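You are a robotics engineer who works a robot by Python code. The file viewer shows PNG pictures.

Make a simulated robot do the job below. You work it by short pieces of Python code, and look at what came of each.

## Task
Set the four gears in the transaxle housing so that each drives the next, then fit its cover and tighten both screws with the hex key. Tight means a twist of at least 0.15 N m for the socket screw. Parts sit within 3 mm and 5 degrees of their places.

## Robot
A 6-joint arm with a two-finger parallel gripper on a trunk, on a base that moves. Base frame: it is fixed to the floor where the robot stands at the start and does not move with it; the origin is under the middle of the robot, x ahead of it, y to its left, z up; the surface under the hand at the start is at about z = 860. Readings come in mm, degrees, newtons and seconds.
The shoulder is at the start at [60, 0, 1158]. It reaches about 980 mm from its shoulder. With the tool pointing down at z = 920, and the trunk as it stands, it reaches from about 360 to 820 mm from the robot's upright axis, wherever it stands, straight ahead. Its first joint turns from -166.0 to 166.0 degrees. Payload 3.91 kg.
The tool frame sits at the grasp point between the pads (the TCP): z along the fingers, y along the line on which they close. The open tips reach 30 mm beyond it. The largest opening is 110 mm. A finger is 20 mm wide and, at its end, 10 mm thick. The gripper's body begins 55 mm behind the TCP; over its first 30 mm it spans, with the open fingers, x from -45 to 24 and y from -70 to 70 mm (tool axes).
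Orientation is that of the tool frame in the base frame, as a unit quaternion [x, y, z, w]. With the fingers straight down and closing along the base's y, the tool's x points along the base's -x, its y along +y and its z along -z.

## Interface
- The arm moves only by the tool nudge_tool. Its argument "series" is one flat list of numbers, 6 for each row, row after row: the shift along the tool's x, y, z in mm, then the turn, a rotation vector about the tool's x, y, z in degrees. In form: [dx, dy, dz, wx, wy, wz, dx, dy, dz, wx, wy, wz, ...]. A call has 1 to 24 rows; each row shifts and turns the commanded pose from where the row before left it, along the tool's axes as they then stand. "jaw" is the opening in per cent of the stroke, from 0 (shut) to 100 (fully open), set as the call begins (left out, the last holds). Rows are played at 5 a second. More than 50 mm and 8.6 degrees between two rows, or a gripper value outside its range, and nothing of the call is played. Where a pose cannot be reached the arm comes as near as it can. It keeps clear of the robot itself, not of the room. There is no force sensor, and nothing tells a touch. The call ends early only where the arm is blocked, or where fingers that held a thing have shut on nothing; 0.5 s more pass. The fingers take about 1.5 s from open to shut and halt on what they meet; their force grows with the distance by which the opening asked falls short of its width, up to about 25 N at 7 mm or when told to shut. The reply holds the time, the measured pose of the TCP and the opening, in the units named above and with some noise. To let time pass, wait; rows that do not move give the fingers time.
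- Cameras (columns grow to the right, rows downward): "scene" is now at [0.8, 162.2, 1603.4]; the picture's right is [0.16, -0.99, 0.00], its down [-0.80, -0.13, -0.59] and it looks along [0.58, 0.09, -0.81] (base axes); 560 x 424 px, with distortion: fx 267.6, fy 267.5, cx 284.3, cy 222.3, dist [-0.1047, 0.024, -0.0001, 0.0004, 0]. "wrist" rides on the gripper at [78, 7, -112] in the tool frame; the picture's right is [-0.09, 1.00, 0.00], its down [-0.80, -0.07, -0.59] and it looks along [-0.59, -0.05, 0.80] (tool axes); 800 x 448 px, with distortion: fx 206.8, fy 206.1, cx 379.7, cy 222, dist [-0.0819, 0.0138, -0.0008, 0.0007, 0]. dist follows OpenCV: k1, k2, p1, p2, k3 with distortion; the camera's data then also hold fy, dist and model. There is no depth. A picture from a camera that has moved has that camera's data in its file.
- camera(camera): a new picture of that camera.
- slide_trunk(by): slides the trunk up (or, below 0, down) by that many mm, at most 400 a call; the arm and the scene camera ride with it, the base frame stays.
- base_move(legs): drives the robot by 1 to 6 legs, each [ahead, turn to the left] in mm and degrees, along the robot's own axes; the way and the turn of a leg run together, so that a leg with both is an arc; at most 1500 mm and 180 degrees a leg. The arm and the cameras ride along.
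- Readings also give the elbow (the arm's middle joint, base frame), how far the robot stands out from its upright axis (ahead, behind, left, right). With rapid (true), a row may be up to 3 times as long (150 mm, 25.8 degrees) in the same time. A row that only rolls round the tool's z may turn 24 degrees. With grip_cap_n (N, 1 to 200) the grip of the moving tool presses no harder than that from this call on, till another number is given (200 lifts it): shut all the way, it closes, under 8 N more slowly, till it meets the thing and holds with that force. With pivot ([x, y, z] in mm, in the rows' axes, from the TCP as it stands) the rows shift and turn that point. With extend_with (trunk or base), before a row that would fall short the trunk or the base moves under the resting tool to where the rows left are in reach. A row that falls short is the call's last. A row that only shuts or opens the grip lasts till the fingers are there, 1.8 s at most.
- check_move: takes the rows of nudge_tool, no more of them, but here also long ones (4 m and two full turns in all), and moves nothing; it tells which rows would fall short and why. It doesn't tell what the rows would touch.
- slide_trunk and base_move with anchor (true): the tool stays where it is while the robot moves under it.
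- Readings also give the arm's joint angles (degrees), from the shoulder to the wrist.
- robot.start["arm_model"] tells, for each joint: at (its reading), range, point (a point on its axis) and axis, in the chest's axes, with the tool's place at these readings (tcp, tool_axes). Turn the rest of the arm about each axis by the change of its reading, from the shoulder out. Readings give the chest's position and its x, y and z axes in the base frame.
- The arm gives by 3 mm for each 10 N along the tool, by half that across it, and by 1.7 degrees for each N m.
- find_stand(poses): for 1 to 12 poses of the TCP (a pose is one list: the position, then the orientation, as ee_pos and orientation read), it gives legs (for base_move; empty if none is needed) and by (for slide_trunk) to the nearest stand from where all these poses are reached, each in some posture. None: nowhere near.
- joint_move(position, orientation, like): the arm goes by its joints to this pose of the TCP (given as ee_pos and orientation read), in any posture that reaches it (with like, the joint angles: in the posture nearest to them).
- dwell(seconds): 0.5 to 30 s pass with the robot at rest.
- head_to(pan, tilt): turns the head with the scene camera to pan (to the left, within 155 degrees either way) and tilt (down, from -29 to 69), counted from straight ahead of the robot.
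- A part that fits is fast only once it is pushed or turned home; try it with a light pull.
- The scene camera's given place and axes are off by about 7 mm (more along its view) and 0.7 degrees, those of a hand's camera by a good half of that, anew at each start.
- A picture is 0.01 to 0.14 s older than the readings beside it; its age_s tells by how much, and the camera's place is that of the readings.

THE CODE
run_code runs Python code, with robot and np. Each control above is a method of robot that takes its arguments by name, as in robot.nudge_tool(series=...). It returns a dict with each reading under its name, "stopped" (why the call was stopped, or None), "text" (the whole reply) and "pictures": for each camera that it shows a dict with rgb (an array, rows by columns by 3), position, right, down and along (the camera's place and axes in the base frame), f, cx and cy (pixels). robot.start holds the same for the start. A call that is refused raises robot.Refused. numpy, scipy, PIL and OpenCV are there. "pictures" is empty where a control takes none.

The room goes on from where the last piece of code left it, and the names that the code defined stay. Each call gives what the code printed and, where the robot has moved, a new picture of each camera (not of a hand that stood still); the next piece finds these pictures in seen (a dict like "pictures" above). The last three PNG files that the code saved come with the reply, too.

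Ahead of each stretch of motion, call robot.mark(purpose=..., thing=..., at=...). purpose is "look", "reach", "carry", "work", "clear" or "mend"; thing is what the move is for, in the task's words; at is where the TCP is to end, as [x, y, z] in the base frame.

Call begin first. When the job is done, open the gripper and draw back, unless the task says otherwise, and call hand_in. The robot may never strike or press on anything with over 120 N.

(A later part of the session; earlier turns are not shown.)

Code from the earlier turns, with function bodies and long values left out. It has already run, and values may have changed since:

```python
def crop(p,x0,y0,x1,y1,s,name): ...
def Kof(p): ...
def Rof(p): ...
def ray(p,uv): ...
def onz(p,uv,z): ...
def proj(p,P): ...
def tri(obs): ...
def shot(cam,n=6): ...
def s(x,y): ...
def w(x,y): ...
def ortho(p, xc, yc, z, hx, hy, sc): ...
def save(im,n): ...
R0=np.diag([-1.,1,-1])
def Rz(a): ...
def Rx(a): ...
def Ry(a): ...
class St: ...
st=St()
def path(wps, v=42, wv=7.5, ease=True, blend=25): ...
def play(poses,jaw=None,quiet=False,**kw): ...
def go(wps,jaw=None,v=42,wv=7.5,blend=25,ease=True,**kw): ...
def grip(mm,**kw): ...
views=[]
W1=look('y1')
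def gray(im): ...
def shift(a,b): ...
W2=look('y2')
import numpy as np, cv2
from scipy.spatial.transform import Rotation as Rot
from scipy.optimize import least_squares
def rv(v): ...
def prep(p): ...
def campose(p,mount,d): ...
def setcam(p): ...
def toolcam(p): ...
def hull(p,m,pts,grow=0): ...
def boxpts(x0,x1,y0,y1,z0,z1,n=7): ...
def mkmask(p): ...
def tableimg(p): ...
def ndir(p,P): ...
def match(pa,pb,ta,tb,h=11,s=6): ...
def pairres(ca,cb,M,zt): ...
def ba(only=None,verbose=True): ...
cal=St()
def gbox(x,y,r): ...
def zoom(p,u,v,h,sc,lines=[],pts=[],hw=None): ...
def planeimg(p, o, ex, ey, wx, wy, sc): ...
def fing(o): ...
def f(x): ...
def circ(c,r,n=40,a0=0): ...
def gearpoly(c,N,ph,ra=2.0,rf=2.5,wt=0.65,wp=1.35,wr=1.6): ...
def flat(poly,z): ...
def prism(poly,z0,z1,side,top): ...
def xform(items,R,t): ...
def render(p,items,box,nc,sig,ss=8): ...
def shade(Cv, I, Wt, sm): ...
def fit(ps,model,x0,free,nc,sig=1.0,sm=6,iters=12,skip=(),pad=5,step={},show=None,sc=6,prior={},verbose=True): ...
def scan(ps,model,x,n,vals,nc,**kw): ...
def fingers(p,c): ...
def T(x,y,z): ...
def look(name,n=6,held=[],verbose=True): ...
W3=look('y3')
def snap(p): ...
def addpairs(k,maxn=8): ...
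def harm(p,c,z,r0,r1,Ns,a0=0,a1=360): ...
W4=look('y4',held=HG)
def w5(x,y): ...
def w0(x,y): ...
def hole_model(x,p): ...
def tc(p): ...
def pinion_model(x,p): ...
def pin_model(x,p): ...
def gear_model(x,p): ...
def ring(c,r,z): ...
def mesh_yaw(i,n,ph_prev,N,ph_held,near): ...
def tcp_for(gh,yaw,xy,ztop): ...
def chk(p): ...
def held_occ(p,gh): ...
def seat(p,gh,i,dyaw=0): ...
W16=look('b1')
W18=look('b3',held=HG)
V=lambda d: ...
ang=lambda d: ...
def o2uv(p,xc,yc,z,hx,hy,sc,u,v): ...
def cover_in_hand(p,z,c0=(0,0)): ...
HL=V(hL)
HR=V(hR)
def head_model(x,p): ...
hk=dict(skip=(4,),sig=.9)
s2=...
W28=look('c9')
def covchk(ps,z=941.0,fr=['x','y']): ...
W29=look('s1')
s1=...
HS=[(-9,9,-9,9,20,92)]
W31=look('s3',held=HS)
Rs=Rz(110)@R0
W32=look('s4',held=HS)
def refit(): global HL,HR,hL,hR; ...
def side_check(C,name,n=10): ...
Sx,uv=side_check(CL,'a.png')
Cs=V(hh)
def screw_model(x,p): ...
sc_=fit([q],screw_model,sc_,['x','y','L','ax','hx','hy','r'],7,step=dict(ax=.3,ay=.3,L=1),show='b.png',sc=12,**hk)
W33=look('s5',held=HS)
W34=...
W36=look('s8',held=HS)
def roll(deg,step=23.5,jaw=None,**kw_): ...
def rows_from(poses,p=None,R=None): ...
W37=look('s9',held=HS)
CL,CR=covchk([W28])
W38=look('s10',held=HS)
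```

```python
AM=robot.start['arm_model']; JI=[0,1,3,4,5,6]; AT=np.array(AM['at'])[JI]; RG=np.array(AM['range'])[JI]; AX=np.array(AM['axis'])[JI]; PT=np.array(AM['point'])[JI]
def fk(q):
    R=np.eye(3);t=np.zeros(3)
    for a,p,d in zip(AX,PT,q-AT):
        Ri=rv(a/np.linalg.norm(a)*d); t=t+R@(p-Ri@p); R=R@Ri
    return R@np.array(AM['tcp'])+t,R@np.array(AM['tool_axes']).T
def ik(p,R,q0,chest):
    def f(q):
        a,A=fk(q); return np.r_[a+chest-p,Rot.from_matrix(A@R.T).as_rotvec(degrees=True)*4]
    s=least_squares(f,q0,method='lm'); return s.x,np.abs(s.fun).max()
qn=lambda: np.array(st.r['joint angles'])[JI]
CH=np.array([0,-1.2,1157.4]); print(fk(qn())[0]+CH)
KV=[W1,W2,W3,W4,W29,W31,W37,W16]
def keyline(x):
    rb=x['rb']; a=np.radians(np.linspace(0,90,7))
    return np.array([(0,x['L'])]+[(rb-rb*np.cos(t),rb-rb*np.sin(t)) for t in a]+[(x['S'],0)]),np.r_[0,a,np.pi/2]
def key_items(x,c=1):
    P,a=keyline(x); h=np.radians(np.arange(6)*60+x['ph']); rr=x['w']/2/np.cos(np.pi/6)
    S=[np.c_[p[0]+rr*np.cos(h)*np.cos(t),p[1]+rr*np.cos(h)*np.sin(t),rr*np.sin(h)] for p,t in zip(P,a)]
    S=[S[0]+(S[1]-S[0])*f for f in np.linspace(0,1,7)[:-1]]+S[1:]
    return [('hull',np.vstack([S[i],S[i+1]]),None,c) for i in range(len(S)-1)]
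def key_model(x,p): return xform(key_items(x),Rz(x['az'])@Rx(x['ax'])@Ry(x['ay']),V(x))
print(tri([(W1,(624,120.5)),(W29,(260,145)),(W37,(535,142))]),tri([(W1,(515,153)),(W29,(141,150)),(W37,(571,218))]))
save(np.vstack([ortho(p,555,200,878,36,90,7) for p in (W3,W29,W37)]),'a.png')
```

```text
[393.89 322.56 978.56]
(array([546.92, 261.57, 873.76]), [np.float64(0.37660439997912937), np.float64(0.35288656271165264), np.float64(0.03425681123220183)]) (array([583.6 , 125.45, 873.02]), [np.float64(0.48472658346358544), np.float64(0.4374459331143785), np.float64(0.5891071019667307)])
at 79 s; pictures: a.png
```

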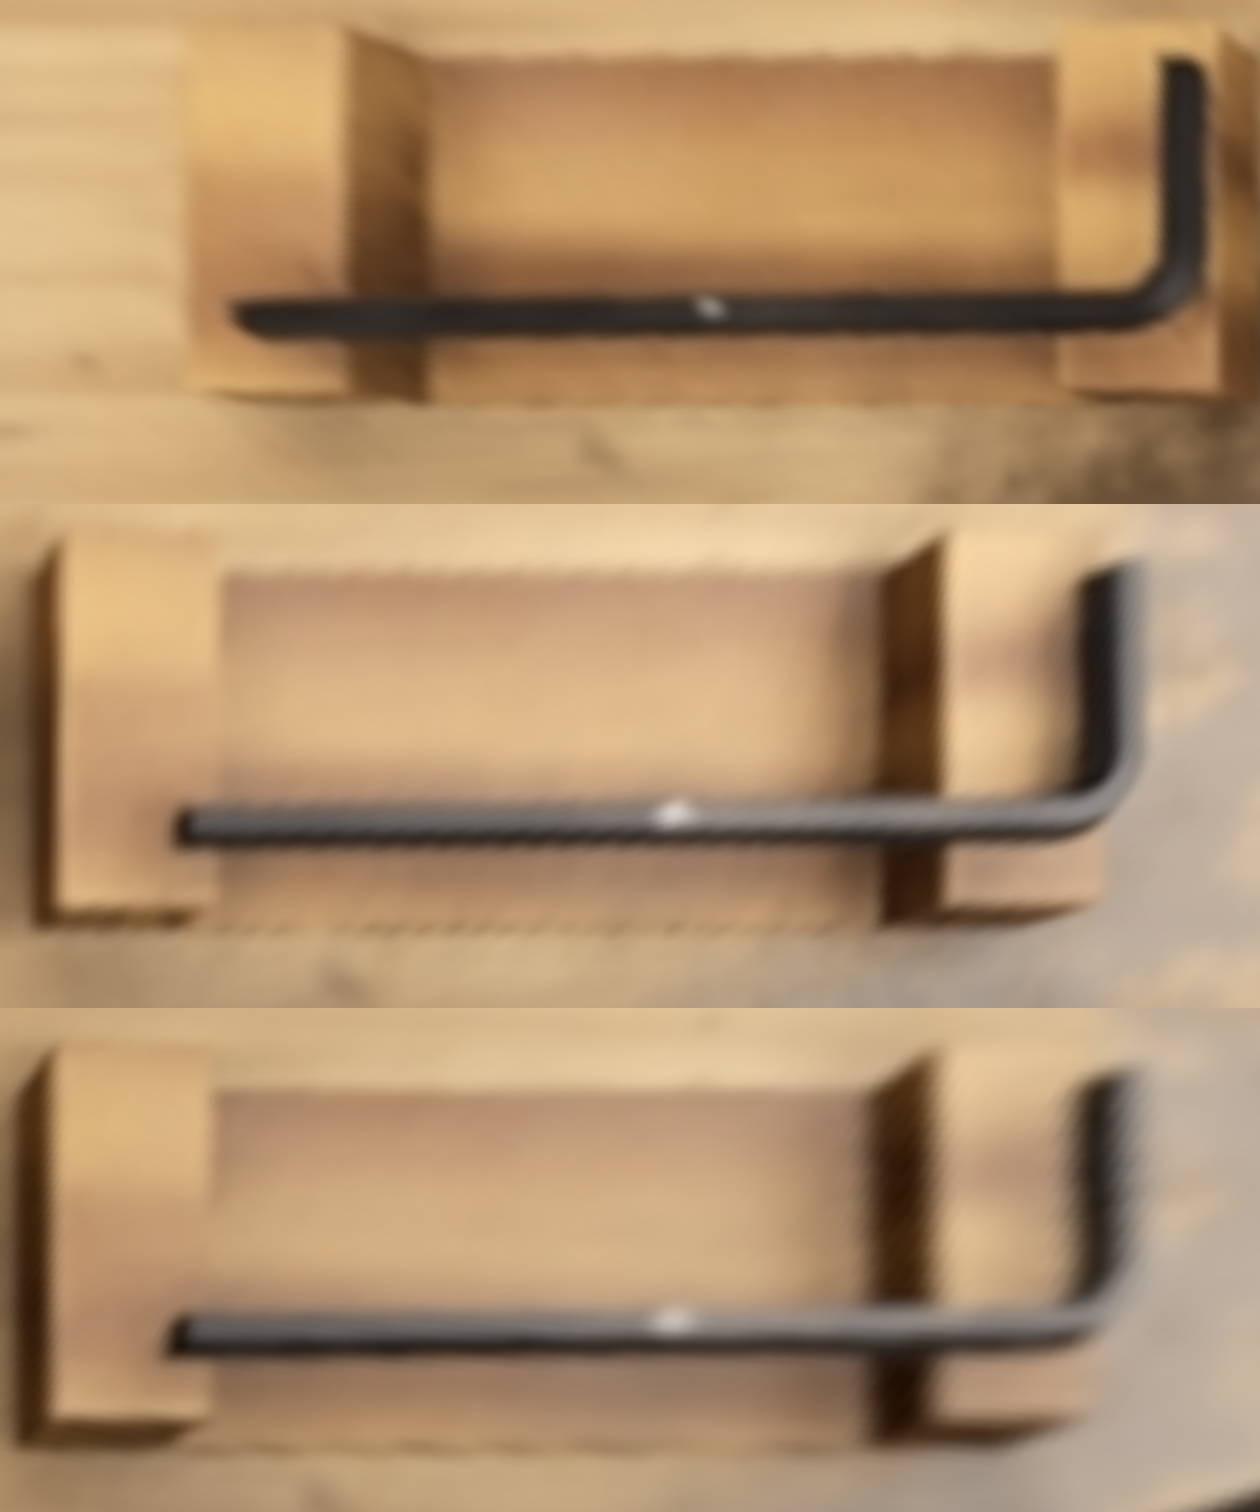

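```python
ks=dict(az=.1,ax=.1,ay=.4,rb=1,ph=4,w=.15)
for ph in (0,30):
    key=fit([W1,W2,W3,W4,W29,W37,W36],key_model,dict(x=547.5,y=125.5,z=873.5,L=137,S=37,rb=9,w=6,ph=ph,az=.3,ax=0,ay=0),['x','y','z','L','S','rb','w','az','ax','ay'],2,sig=.9,sm=4,step=ks,iters=15,show='a.png' if ph==0 else None)
    if ph==0: key0=key
    else: key30=key
O=lambda p,u,v:(p,o2uv(p,555,200,878,36,90,7,u,v))
print('rest1 inner near top',tri([O(W3,1060,387),O(W29,945,905-504),O(W37,940,1410-1008)]))
print('rest1 outer near top',tri([O(W3,1220,387),O(W29,1102,900-504),O(W37,1098,1405-1008)]))
print('rest1 inner far top',tri([O(W3,1057,20),O(W29,945,535-504),O(W37,940,1050-1008)]))
print('rest2 inner near top',tri([O(W3,347,388),O(W29,218,905-504),O(W37,213,1418-1008)]))
print('rest2 outer near top',tri([O(W3,188,388),O(W29,58,908-504),O(W37,50,1421-1008)]))
for z in (857,859,861,863): print(z,onz(*O(W3,430,60),z),onz(*O(W37,868,1090-1008),z))
def Rkey(yaw,e): return Rz(yaw)@Ry(-e)@R0     # fingers lean toward yaw by e from straight down
def cone(C,e,chest,l=100,y0=180,y1=-180):
    az=np.degrees(np.arctan2(C[1]-chest[1],C[0]-chest[0]-60)); tip=np.array([l*np.sin(np.radians(e)),0,20+l*np.cos(np.radians(e))]); q=np.array([-az,30,90,0,80,-y0]); out=[]
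    for y in np.arange(y0,y1-1,-5):
        R=Rkey(az+y,e); q,er=ik(np.array([C[0],C[1],948])-R@tip,R,q,chest); out.append(np.r_[y,q,er])
    return np.array(out)
np.set_printoptions(precision=0)
for nm,C in (('L',HL),('R',HR)):
    for dz in (0,-200):
        o=cone(C,30,CH+[0,0,dz]); print(nm,dz,'max step',np.abs(np.diff(o[:,1:7],axis=0)).max(0)); print(o[:37:6])
np.set_printoptions(precision=2)
```

```text
{'x': '548.22+-0.04', 'y': '125.11+-0.03', 'z': '871.62+-0.07', 'L': '136.79+-0.12', 'S': '36.54+-0.08', 'rb': '9.90+-0.17', 'w': '5.55+-0.02', 'az': '0.47+-0.02', 'ax': '0.01+-0.04', 'ay': '0.36+-0.18'} rms 5.60 it 13
{'x': '548.20+-0.04', 'y': '125.13+-0.04', 'z': '871.59+-0.08', 'L': '136.73+-0.11', 'S': '36.64+-0.08', 'rb': '10.02+-0.18', 'w': '5.34+-0.02', 'az': '0.50+-0.02', 'ax': '0.08+-0.05', 'ay': '0.22+-0.19'} rms 5.64 it 10
rest1 inner near top (array([537.42, 145.54, 868.86]), [np.float64(0.05119168208439188), np.float64(0.45921889261221543), np.float64(0.4182310195534071)])
rest1 outer near top (array([538.03, 121.71, 868.52]), [np.float64(0.49110159076975174), np.float64(0.21608241442966594), np.float64(0.6936580830153419)])
rest1 inner far top (array([592.13, 145.54, 869.01]), [np.float64(0.6666272786919255), np.float64(0.1999213166592792), np.float64(0.6255581537149214)])
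rest2 inner near top (array([537.11, 253.71, 868.49]), [np.float64(0.27531670307473544), np.float64(0.19296592061616533), np.float64(0.3152573474429995)])
rest2 outer near top (array([536.86, 277.78, 868.38]), [np.float64(0.5491249064720745), np.float64(0.19146842032995662), np.float64(0.35851855488156187)])
857 [592.83 256.72 857.  ] [593.82 143.43 857.  ]
859 [591.83 254.03 859.  ] [592.43 145.57 859.  ]
861 [590.83 251.34 861.  ] [591.04 147.72 861.  ]
863 [589.84 248.66 863.  ] [589.65 149.86 863.  ]
L 0 max step [ 2.  1.  2. 61.  3. 67.]
[[ 180.  -44.   37.   93.    0.   80. -180.    0.]
 [ 150.  -39.   36.   96.   12.   77. -162.    0.]
 [ 120.  -34.   32.  103.   24.   68. -144.    0.]
 [  90.  -31.   26.  113.   37.   54. -129.    0.]
 [  60.  -31.   20.  124.   51.   38. -115.    0.]
 [  30.  -36.   15.  132.   66.   20.  -99.    0.]
 [   0.  -44.   13.  135.   -0.    2.    0.    0.]]
L -200 max step [ 2.  1.  2.  6.  3. 10.]
[[ 180.  -44.   26.   78.    0.  106. -180.    0.]
 [ 150.  -39.   25.   81.   12.  102. -156.    0.]
 [ 120.  -34.   20.   89.   22.   92. -134.    0.]
 [  90.  -31.   12.   99.   30.   78. -112.    0.]
 [  60.  -31.    4.  109.   33.   62.  -88.    0.]
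 [  30.  -36.   -2.  116.   26.   45.  -54.    0.]
 [   0.  -44.   -5.  119.   -0.   36.    0.    0.]]
R 0 max step [ 2.  1.  2. 62.  3. 56.]
[[ 180.   -8.   29.  108.    0.   73. -180.    0.]
 [ 150.   -2.   28.  110.   12.   70. -164.    0.]
 [ 120.    4.   24.  117.   25.   63. -148.    0.]
 [  90.    8.   19.  126.   38.   51. -134.    0.]
 [  60.    8.   13.  135.   54.   37. -122.    0.]
 [  30.    3.    8.  143.   75.   20. -111.    0.]
 [   0.   -8.    6.  147.  180.    2. -180.    0.]]
R -200 max step [ 2.  1.  2.  6.  3. 11.]
[[ 180.   -8.   16.   94.    0.  100. -180.    0.]
 [ 150.   -2.   14.   96.   12.   97. -158.    0.]
 [ 120.    4.   10.  102.   22.   89. -137.    0.]
 [  90.    8.    3.  111.   30.   77. -115.    0.]
 [  60.    8.   -5.  120.   33.   62.  -91.    0.]
 [  30.    3.  -13.  126.   27.   46.  -56.    0.]
 [   0.   -8.  -16.  129.   -0.   37.    0.    0.]]
at 79 s; pictures: a.png
```

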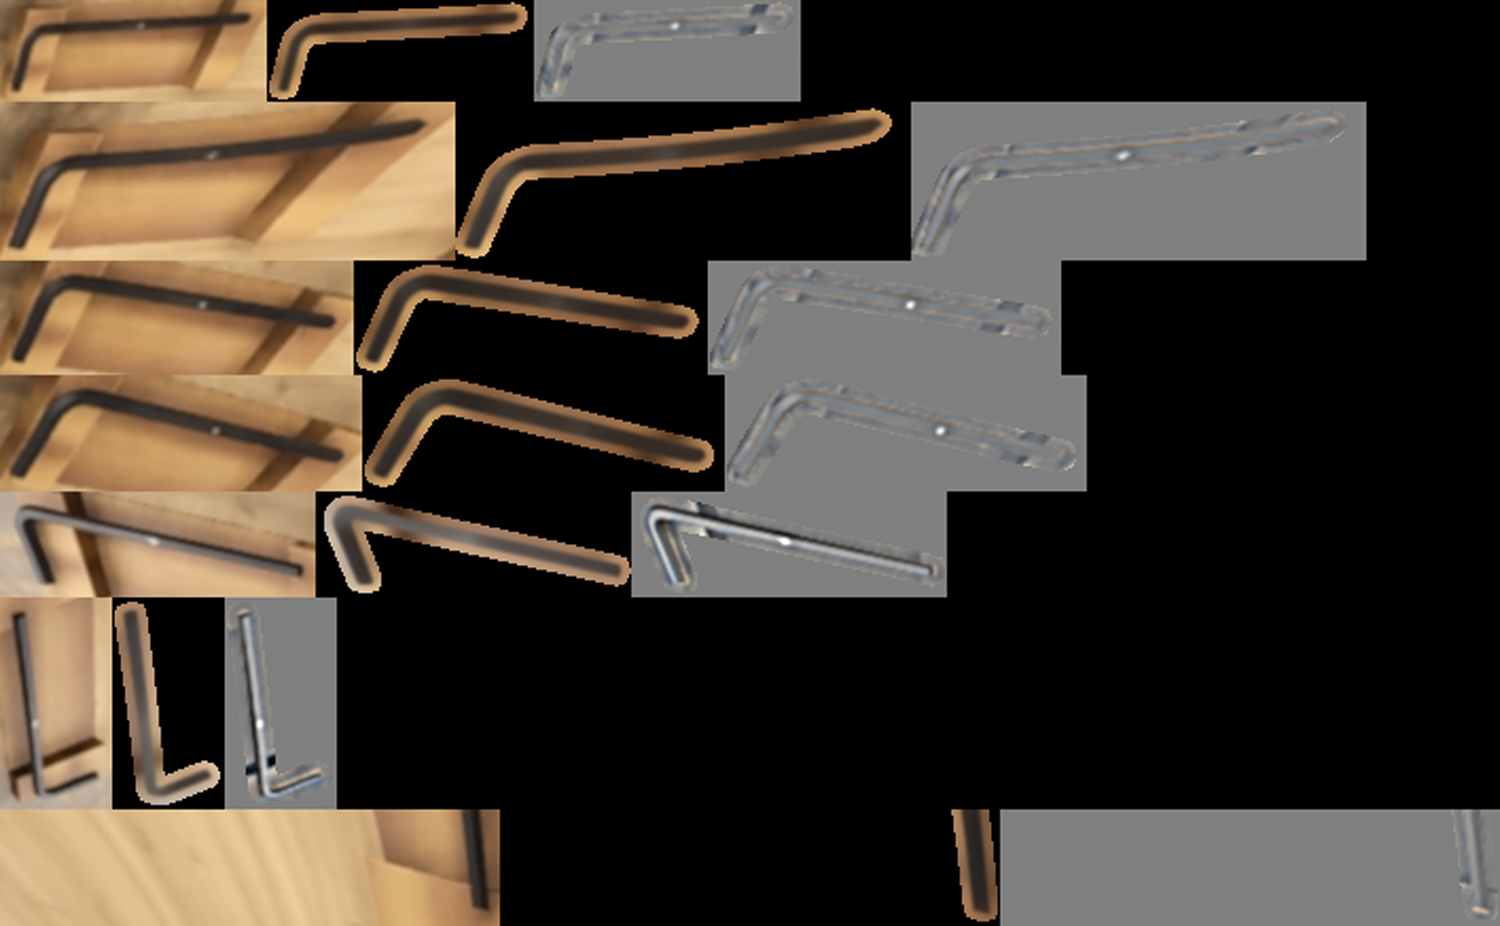

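```python
q=toolcam(W31)
def onplane(p,uv,ax,val):
    o,d=ray(p,uv); return o+d*(val-o[ax])/d[ax]
for nm,uv in (('rail front L',(247,255)),('rail front R',(522,236))): print(nm,onplane(q,uv,2,-55),onplane(q,uv,0,24))
for nm,uv in (('rail back L',(219,291)),('rail back R',(553,274)),('white L1',(220,301)),('white R1',(553,286)),('white L2',(173,376)),('white R2',(613,365))): print(nm,onplane(q,uv,0,24),onplane(q,uv,0,18))
off=Cs-CL; Sq=dict(Sx); Sq['position']=Sx['position']-off
im=planeimg(Sq,W32['t']+W32['R']@[0,0,-70],W32['R'][:,0],W32['R'][:,2],110,130,4)
save(im,'a.png')
def sock_model(x,p):
    c=(x['x'],x['y']); return prism(circ(c,x['r']),x['z']-8,x['z'],1,2)+[('face',flat(circ(c,x['rs'],6,x['ph']),x['z']),None,3)]
A=shot('wrist',20); A2=dict(W38,rgb=A['rgb']); q=tc(A2)
save(np.clip(ortho(q,0,0,-24.1,9,9,40).astype(float)*2.2,0,255),'b.png')
def hexphase(p,c,z,show=False):
    # radius of the dark socket's outline, by angle; returns the corner phase
    from scipy.ndimage import map_coordinates
    g=(np.asarray(p['rgb'],float).mean(2)/255)**1.0; a=np.radians(np.arange(0,360,5.)); rr=np.arange(0,5.01,.05); c=np.array(c[:2],float)
    for it in range(3):
        P=np.array([[c[0]+r*np.cos(t),c[1]+r*np.sin(t),z] for t in a for r in rr]); uv=proj(p,P); s=map_coordinates(g,[uv[:,1],uv[:,0]],order=5).reshape(len(a),-1)
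        lo=s[:,:20].mean(); hi=s[:,-20:].max(1); R_=np.array([np.interp((lo+h)/2,np.maximum.accumulate(x),rr) for x,h in zip(s,hi)])
        F1=2*(R_*np.exp(1j*a)).mean(); c=c+[F1.real,F1.imag]
    F=2*(R_*np.exp(6j*a)).mean(); return c,R_.mean(),abs(F),np.degrees(np.angle(F))/6,[round(abs(2*(R_*np.exp(k*1j*a)).mean()),3) for k in range(2,9)]
print(hexphase(q,(0,0),-24.1))
```

```text
rail front L [ 22.48 -53.28 -55.  ] [ 24.   -51.63 -56.62]
rail front R [ 22.66  55.04 -55.  ] [ 24.    53.8  -56.43]
rail back L [ 24.   -53.17 -73.44] [ 18.   -59.84 -69.  ]
rail back R [ 24.    53.77 -74.43] [ 18.    59.33 -70.1 ]
white L1 [ 24.   -50.3  -77.31] [ 18.   -56.64 -73.31]
white R1 [ 24.    51.02 -78.57] [ 18.    56.27 -74.71]
white L2 [ 24.   -50.04 -98.38] [ 18.   -56.35 -96.79]
white R2 [ 24.    50.92 -99.28] [ 18.    56.16 -97.79]
(array([-0.35,  0.29]), np.float64(3.12328543619982), np.float64(0.0021802325113977838), np.float64(1.789562726178491), [np.float64(0.008), np.float64(0.088), np.float64(0.045), np.float64(0.037), np.float64(0.002), np.float64(0.043), np.float64(0.022)])
at 79 s; pictures: a.png, b.png
```

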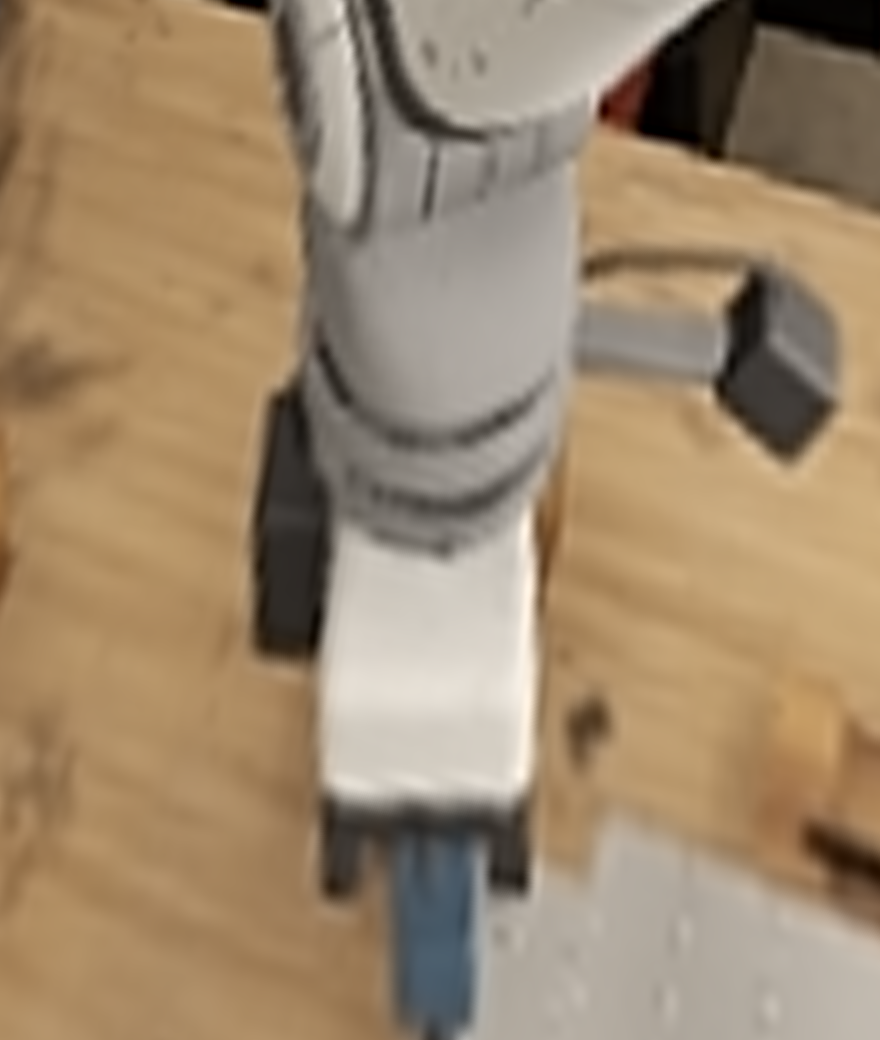

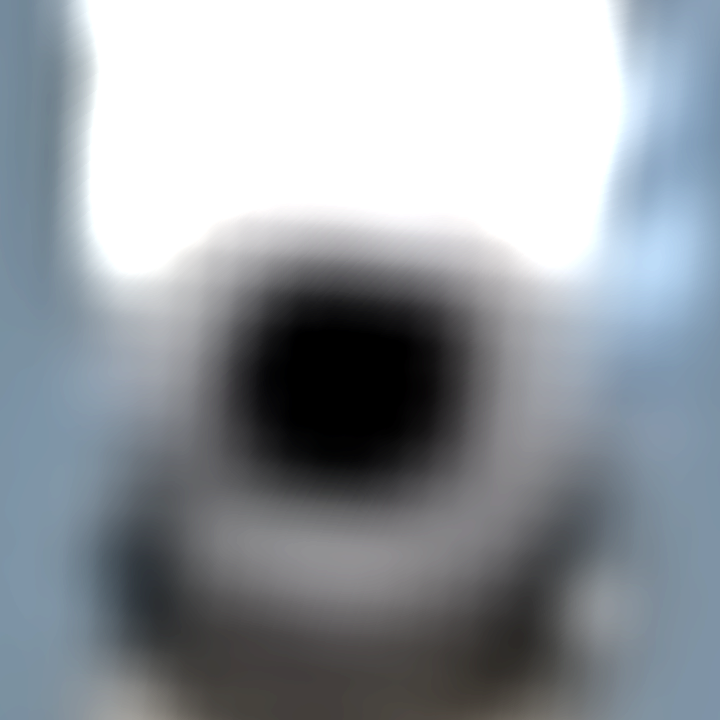

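```python
s2=fit([W32,W33,W34,W36,W18,W3],head_model,dict(s2,x=592.5,y=385,z=925.3,r=6.5,h=8,rs=3.5),['x','y','z'],5,iters=20,**hk)
robot.mark(purpose='clear',thing='screw',at=(st.p+[0,0,30]).tolist())
grip(26)
robot.mark(purpose='reach',thing='second screw',at=[s2['x'],s2['y'],949])
st.off=np.array([-1.3,2,.3]); Rs=Rz(28)@R0
r=go([(st.p+[0,0,32],Rz(-105)@R0),(T(s2['x'],s2['y'],1008),Rz(18)@R0),(T(s2['x'],s2['y'],970),Rs)],wv=8.4,blend=20)
W39=look('t1')
s2=fit([W39],head_model,dict(s2,z=925.3),['x','y'],5,iters=25,**hk); print(W39['t'])
save(zoom(W39,380,180,45,9),'b.png')
```

```text
{'x': '592.10+-0.06', 'y': '385.01+-0.07', 'z': '925.27+-0.06'} rms 6.33 it 3
t 79.6 cmd [395.88 323.44 980.8 ] err [-2.08  1.56 -1.3 ] rot err [-0.18  0.29 -0.  ] open 25.6 j [-44.1, 31.4, 0.0, 116.8, 0.1, 32.2, 158.9] stopped None
t 84.0 cmd [593.4  383.01 969.7 ] err [-1.1   1.49  0.4 ] rot err [ 0.22  0.06 -0.12] open 25.6 j [-35.7, 52.4, 0.0, 75.3, 0.3, 52.2, 7.6] stopped None
39 t1 n 907 d [-1.1  -0.98 -0.36 -0.22  0.   -0.03] true-cmd [-1.3   1.15 -0.3 ] [ 0.09  0.08 -0.03] [0.06 0.05 0.05]
{'x': '592.08+-0.11', 'y': '385.34+-0.09'} rms 5.39 it 2
[592.1  384.16 969.4 ]
at 84 s; pictures: scene, wrist, b.png
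```

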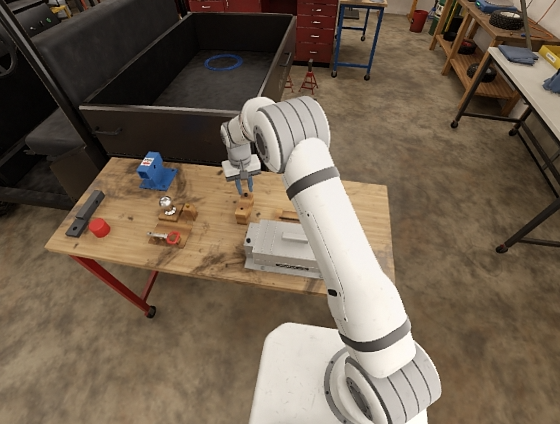

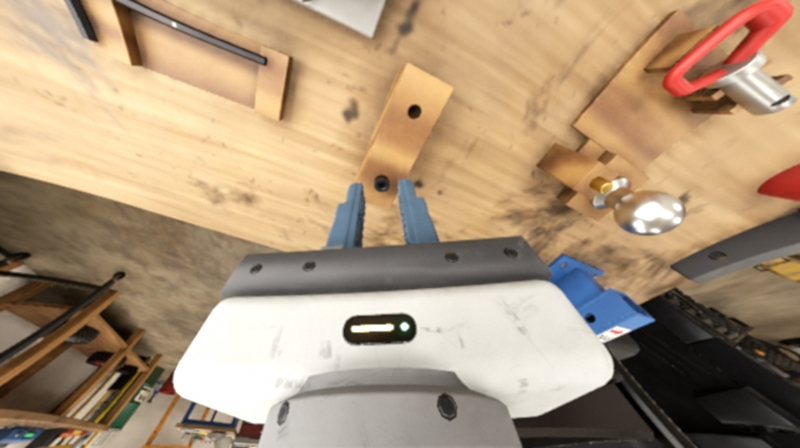

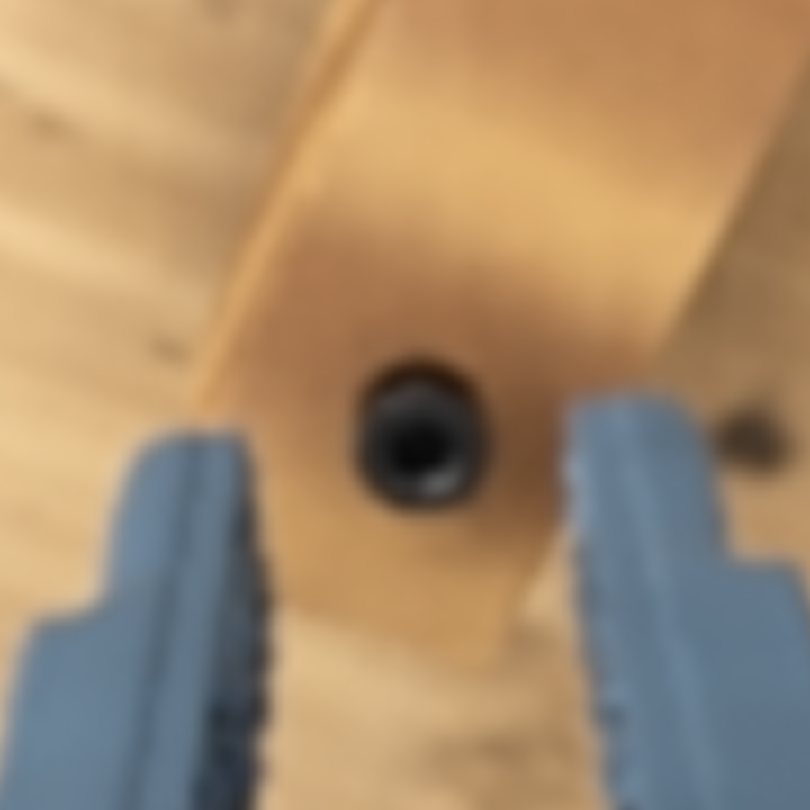

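```python
st.off=W39['t']-st.p
robot.mark(purpose='reach',thing='second screw',at=[s2['x'],s2['y'],949])
r=go([(T(s2['x'],s2['y']-.15,949),Rs)],v=12); r=grip(0)
W40=look('t2',held=HS); print(W40['t'])
sh=fit([tc(W40)],head_model,dict(s1,x=0,y=0,z=925.3-W40['t'][2]),['x','y'],5,**hk); print(sh['z'])
assert 10<r['opening']<14.5
robot.mark(purpose='carry',thing='second screw',at=[CR[0],CR[1],979])
p0=st.p.copy(); P=[(p0+[0,0,d],Rs) for d in (5,15,28,43,62)]; R1=Rs
st.off=np.array([-.8,1.2,0]); Rs=Rz(172)@R0
st.p=P[-1][0]; P+=path([(p0+[0,0,108],R1),(T(CR[0],CR[1],1057),Rs),(T(CR[0],CR[1],1042),Rs)],wv=8.4,blend=15); st.p=p0
print(len(P)); r=play(P)
W41=look('t3',held=HS); print(W41['t']-CR)
q=tc(W41); ht=R0@W41['R'].T@(CR-W41['t']); print(ht)
save(np.hstack([zoom(W32,380,175,35,12,hw=20),zoom(W41,380,175,35,12,hw=20),zoom(W41,380,175,35,12,[ring(CR,4.5,941)],hw=20)]),'a.png')
sc2=fit([q],screw_model,dict(sc_,x=sh['x'],y=sh['y'],z=sh['z'],ax=0,hx=ht[0],hy=ht[1],hz=ht[2]),['x','y','ay','ax','hx','hy'],7,step=dict(ax=.3,ay=.3,L=1),show='b.png',sc=12,**hk)
```

```text
t 84.8 cmd [593.38 384.04 949.3 ] err [-1.88  1.56  2.8 ] rot err [ 0.08  0.14 -0.12] open 25.6 j [-35.9, 54.2, 0.0, 75.2, 0.1, 50.6, 7.9] stopped None
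t 85.6 cmd [593.38 384.04 949.3 ] err [-1.98  1.56  2.4 ] rot err [ 0.08  0.14 -0.12] open 11.9 j [-35.9, 54.2, 0.0, 75.2, 0.1, 50.6, 7.9] stopped None
40 t2 n 1034 d [-0.84  1.48 -0.22  0.01  0.06 -0.02] true-cmd [-1.54  1.35  0.23] [ 0.    0.1  -0.04] [0.04 0.04 0.04]
[591.84 385.38 949.53]
{'x': '0.34+-0.11', 'y': '0.36+-0.18'} rms 4.69 it 3
-24.226009340856763
25
t 91.0 cmd [ 454.52   57.41 1056.12] err [-2.82  0.59  1.28] rot err [ 0.    0.   -0.12] open 11.9 j [-8.5, 15.3, 0.0, 127.6, 0.0, 37.1, -161.6] stopped None
t 91.8 cmd [ 452.81   53.38 1042.  ] err [-2.51  1.42  0.4 ] rot err [-0.01 -0.11 -0.02] open 11.9 j [-8.0, 16.8, 0.0, 128.5, 0.0, 34.8, -163.9] stopped None
41 t3 n 535 d [ 1.95 -0.74  0.14  0.03 -0.04  0.03] true-cmd [-1.8   1.36  0.07] [ 0.01  0.06 -0.07] [0.18 0.17 0.1 ]
[ -1.     0.16 101.07]
[  -1.11    0.02 -101.07]
{'x': '0.17+-0.12', 'y': '0.30+-0.14', 'ay': '-2.03+-0.28', 'ax': '-0.62+-0.19', 'hx': '-0.73+-0.09', 'hy': '-0.02+-0.09'} rms 7.24 it 8
at 92 s; pictures: scene, wrist, a.png, b.png
```

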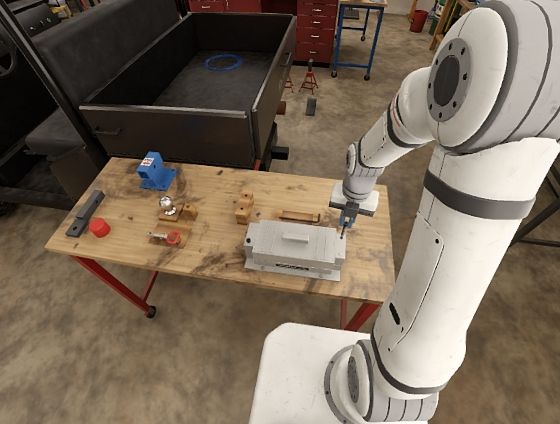

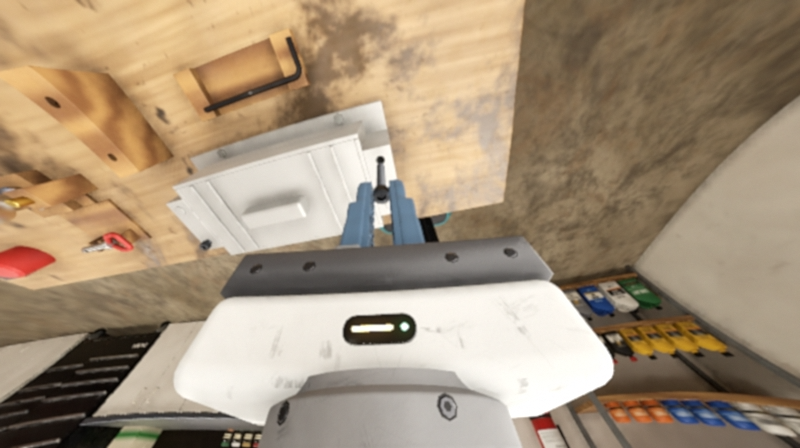

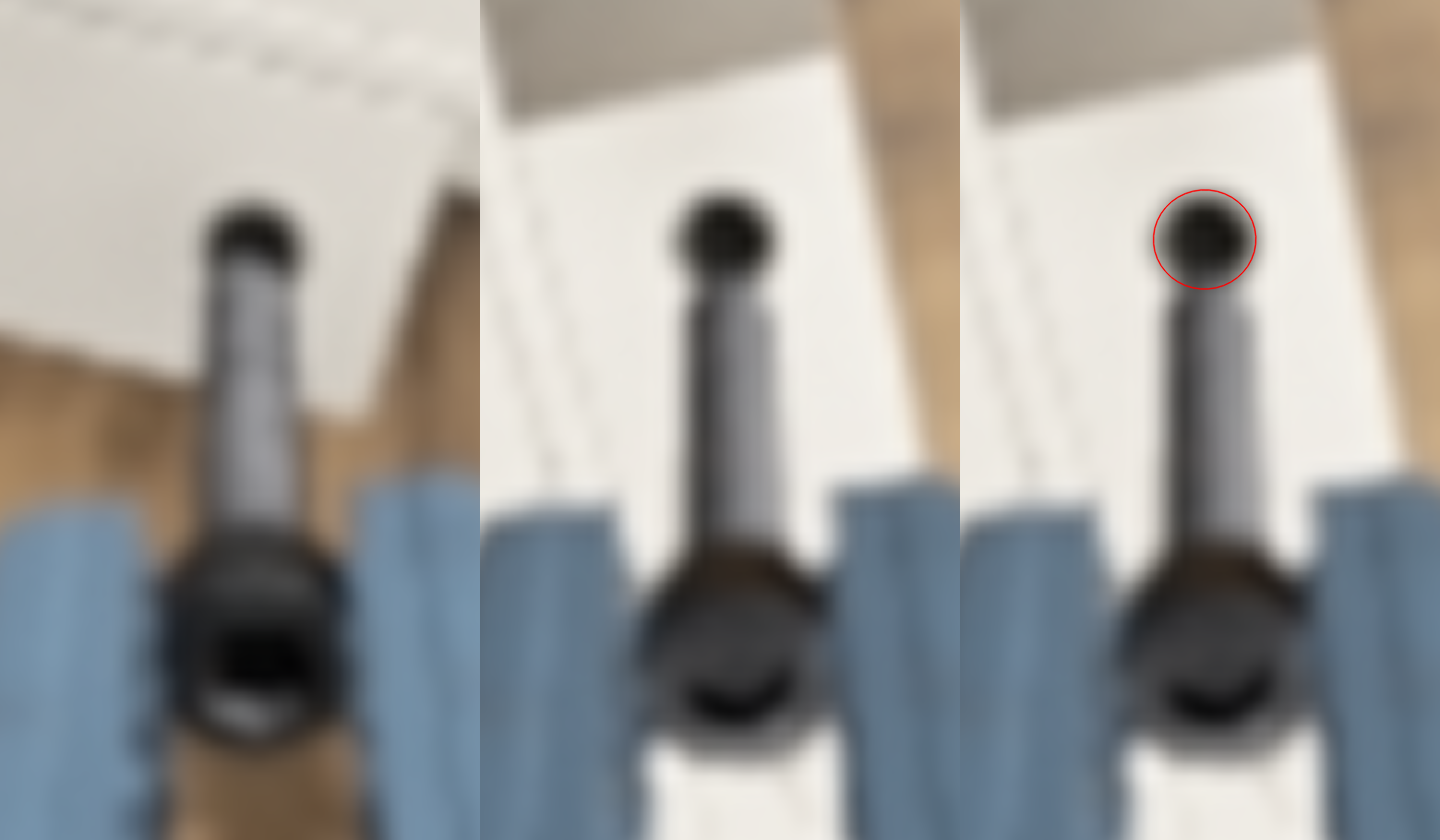

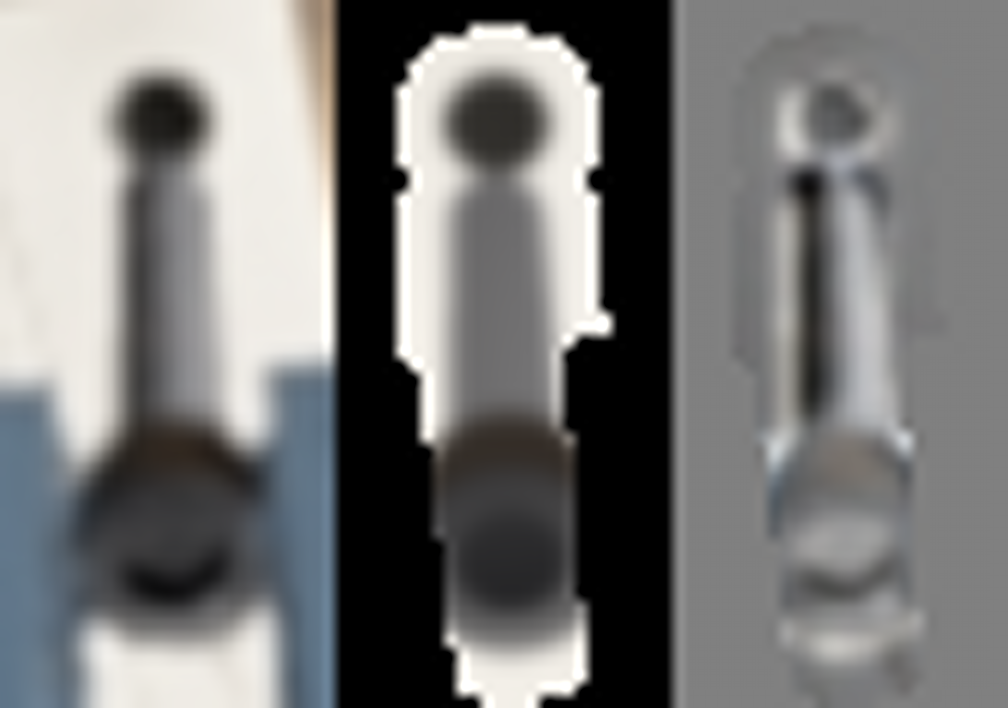

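```python
p0=st.p+[2.1,-.3,0]
r=play([(p0+[0,0,-d],Rs) for d in (3,7,10)])
W42=look('t4',held=HS); print(W42['t']-CR); ht=R0@W42['R'].T@(CR-W42['t']); print(ht)
save(np.hstack([zoom(W42,380,175,35,12,hw=20),zoom(W42,380,175,35,12,[ring(CR,4.5,941)],hw=20)]),'a.png')
if abs(ht[0]-.8)<.7 and abs(ht[1])<.7:
    r=play([(p0+[0,0,-d],Rs) for d in (13,16,18.5,21)])
    W43=look('t5',held=HS); print(W43['t']-CR)
    save(np.hstack([zoom(W42,380,175,35,12,hw=20),zoom(W43,380,175,35,12,hw=20)]),'b.png')
```

```text
t 92.8 cmd [ 454.91   53.08 1032.  ] err [-1.41  0.32 -0.3 ] rot err [-0.01 -0.11 -0.02] open 11.9 j [-7.8, 18.3, 0.0, 128.3, 0.0, 33.4, -164.0] stopped None
42 t4 n 675 d [1.68 0.55 1.66 0.02 0.05 0.02] true-cmd [-0.33  1.26 -0.1 ] [ 0.01  0.08 -0.07] [0.12 0.1  0.06]
[ 2.57 -0.24 90.9 ]
[  2.46   0.12 -90.9 ]
at 93 s; pictures: scene, wrist, a.png
```

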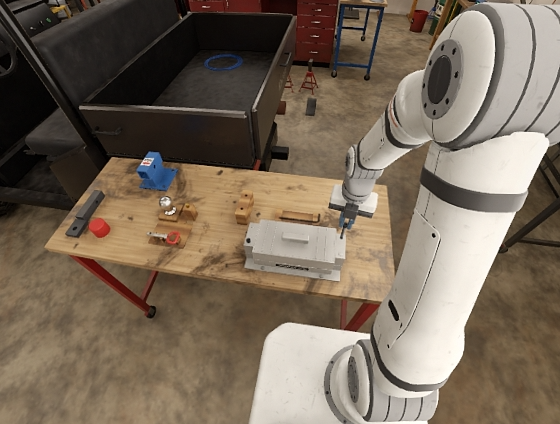

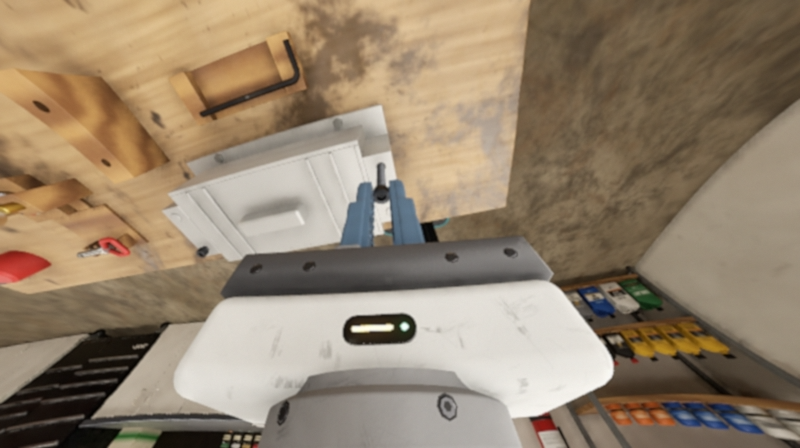

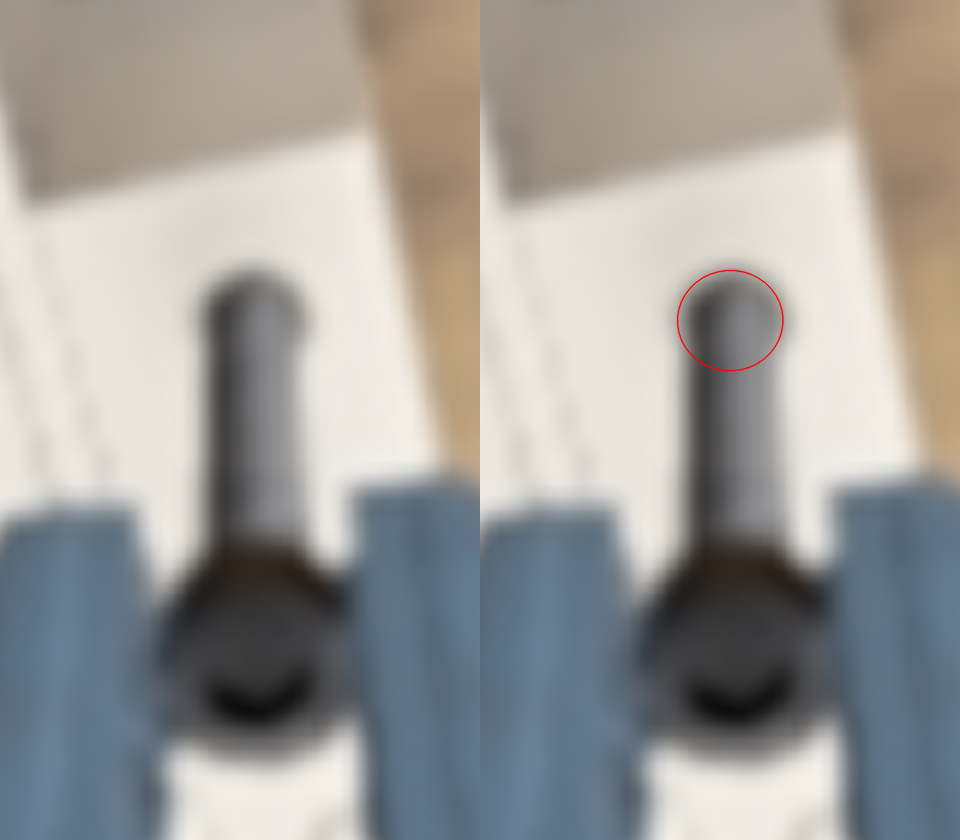

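```python
p0=st.p+[-1.35,.1,0]
r=play([(p0+[0,0,-d],Rs) for d in (.7,2)])
W43=look('t5',held=HS); print(W43['t']-CR); ht=R0@W43['R'].T@(CR-W43['t']); print(ht)
ims=[zoom(W43,380,175,35,12,hw=20)]
if abs(ht[0]-.5)<.85 and abs(ht[1])<.8:
    r=play([(p0+[0,0,-d],Rs) for d in (4,6.5,9)])
    W44=look('t6',held=HS); print(W44['t']-CR); ims.append(zoom(W44,380,175,35,12,hw=20))
save(np.hstack(ims),'b.png')
```

```text
t 93.5 cmd [ 453.56   53.18 1030.  ] err [-1.96  1.92  0.6 ] rot err [-0.01 -0.11 -0.02] open 11.9 j [-8.0, 18.4, 0.0, 128.7, 0.0, 33.0, -163.9] stopped None
43 t5 n 774 d [ 0.46  0.54 -0.15  0.03  0.02 -0.03] true-cmd [-1.09  1.79  0.13] [ 0.02  0.09 -0.09] [0.11 0.08 0.06]
[ 0.46  0.39 89.13]
[  0.27   0.47 -89.13]
t 94.5 cmd [ 453.56   53.18 1023.  ] err [-2.06  0.42  0.3 ] rot err [-0.01 -0.11 -0.15] open 11.9 j [-7.9, 19.4, 0.0, 128.8, 0.0, 31.9, -164.0] stopped None
44 t6 n 919 d [ 0.89 -0.16  0.45 -0.03  0.01 -0.07] true-cmd [-0.21  1.15 -0.01] [ 0.01  0.1  -0.09] [0.09 0.07 0.05]
[ 1.34 -0.25 81.99]
at 95 s; pictures: scene, wrist, b.png
```

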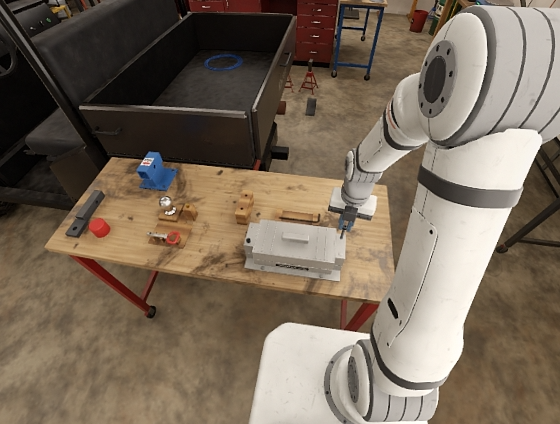

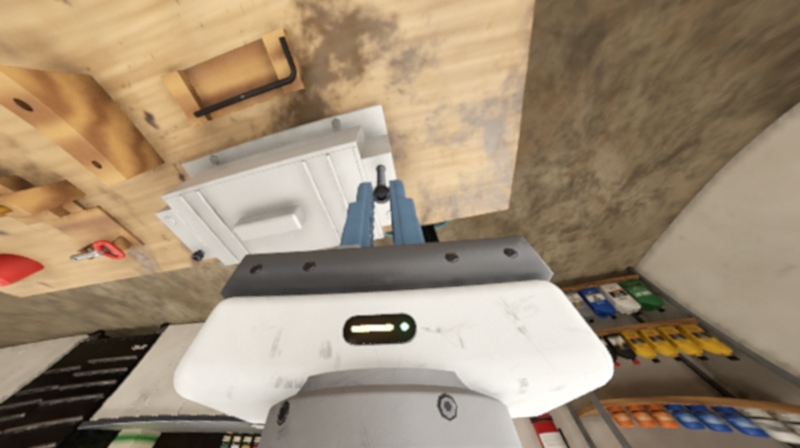

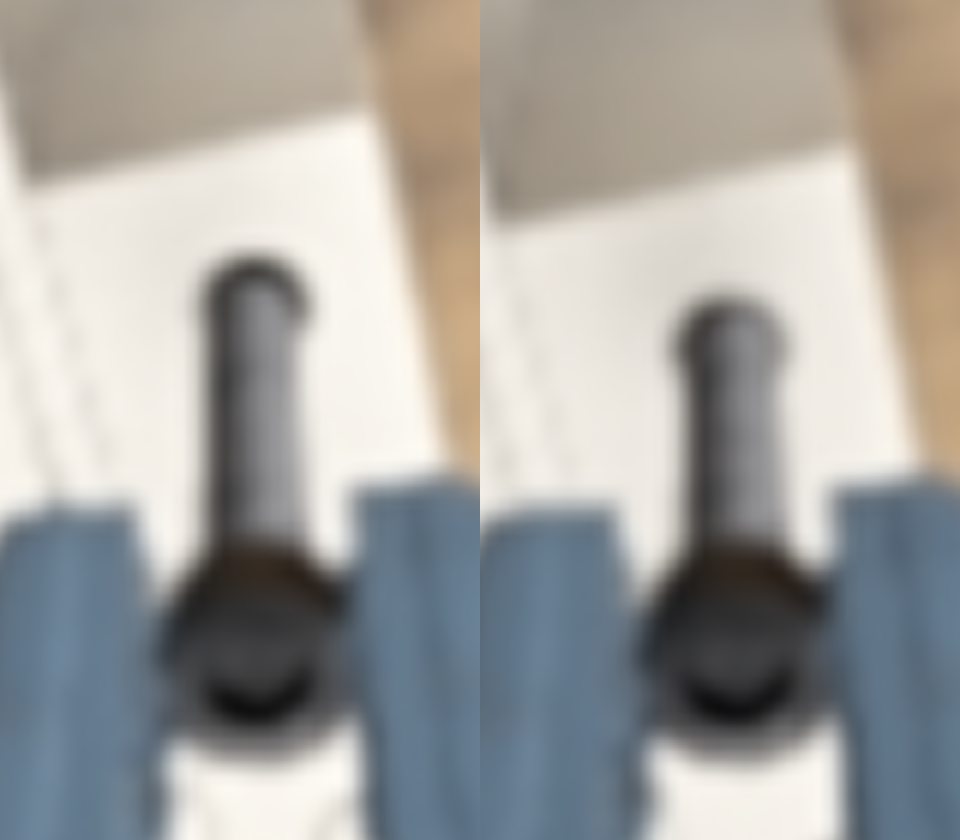

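```python
p0=st.p+[-1.1,.1,0]
r=play([(p0+[0,0,-d],Rs) for d in (4,11,19,27,33,37,40,43,46)])
W45=look('t7',held=HS); gap=W45['t'][2]-32.2-941.1; print(W45['t']-CR,'gap',gap)
assert gap<7
robot.mark(purpose='work',thing='second screw',at=[CR[0],CR[1],977.5])
r=roll(328)
W46=look('t8',held=HS); print(W46['t']-CR,'gap',W46['t'][2]-32.2-941.1)
r=play([(st.p+[0,0,d],st.R) for d in (1.5,3.3)])
W47=look('t9',held=HS); print(W47['t']-W46['t'])
save(np.hstack([zoom(p,380,175,35,12,hw=20) for p in (W45,W46,W47)]),'a.png')
```

```text
t 96.6 cmd [452.46  53.28 977.  ] err [-1.76  1.12  2.2 ] rot err [-0.01 -0.11 -0.02] open 11.9 j [-8.0, 25.2, 0.0, 129.9, -0.1, 24.8, -163.8] stopped None
45 t7 n 973 d [ 1.25  0.02 -0.23  0.02 -0.09 -0.  ] true-cmd [-0.75  1.32  1.63] [ 0.01 -0.05 -0.08] [0.07 0.07 0.06]
[-0.3   0.02 37.63] gap 5.3310131909584015
t 100.2 cmd [452.46  53.28 977.  ] err [-2.06  0.32  1.2 ] rot err [-0.09 -0.14 -0.35] open 11.9 j [-8.0, 25.3, 0.0, 130.0, -0.2, 24.6, 164.4] stopped None
46 t8 n 603 d [ 0.28 -0.16 -0.34 -0.06 -0.01 -0.  ] true-cmd [-0.86  1.72  0.29] [-0.11 -0.01 -0.15] [0.11 0.12 0.14]
[-0.41  0.42 36.29] gap 3.9902344719523626
t 100.7 cmd [452.46  53.28 980.3 ] err [-1.96  0.32 -2.1 ] rot err [ 0.    0.   -0.21] open 11.9 j [-8.0, 25.2, 0.0, 130.0, -0.1, 24.7, 164.3] stopped None
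47 t9 n 652 d [ 0.31 -0.24 -0.4  -0.03 -0.03 -0.02] true-cmd [-0.82  1.66 -2.99] [-0.07  0.04 -0.07] [0.1  0.11 0.13]
[ 0.03 -0.06  0.02]
at 101 s; pictures: scene, wrist, a.png
```

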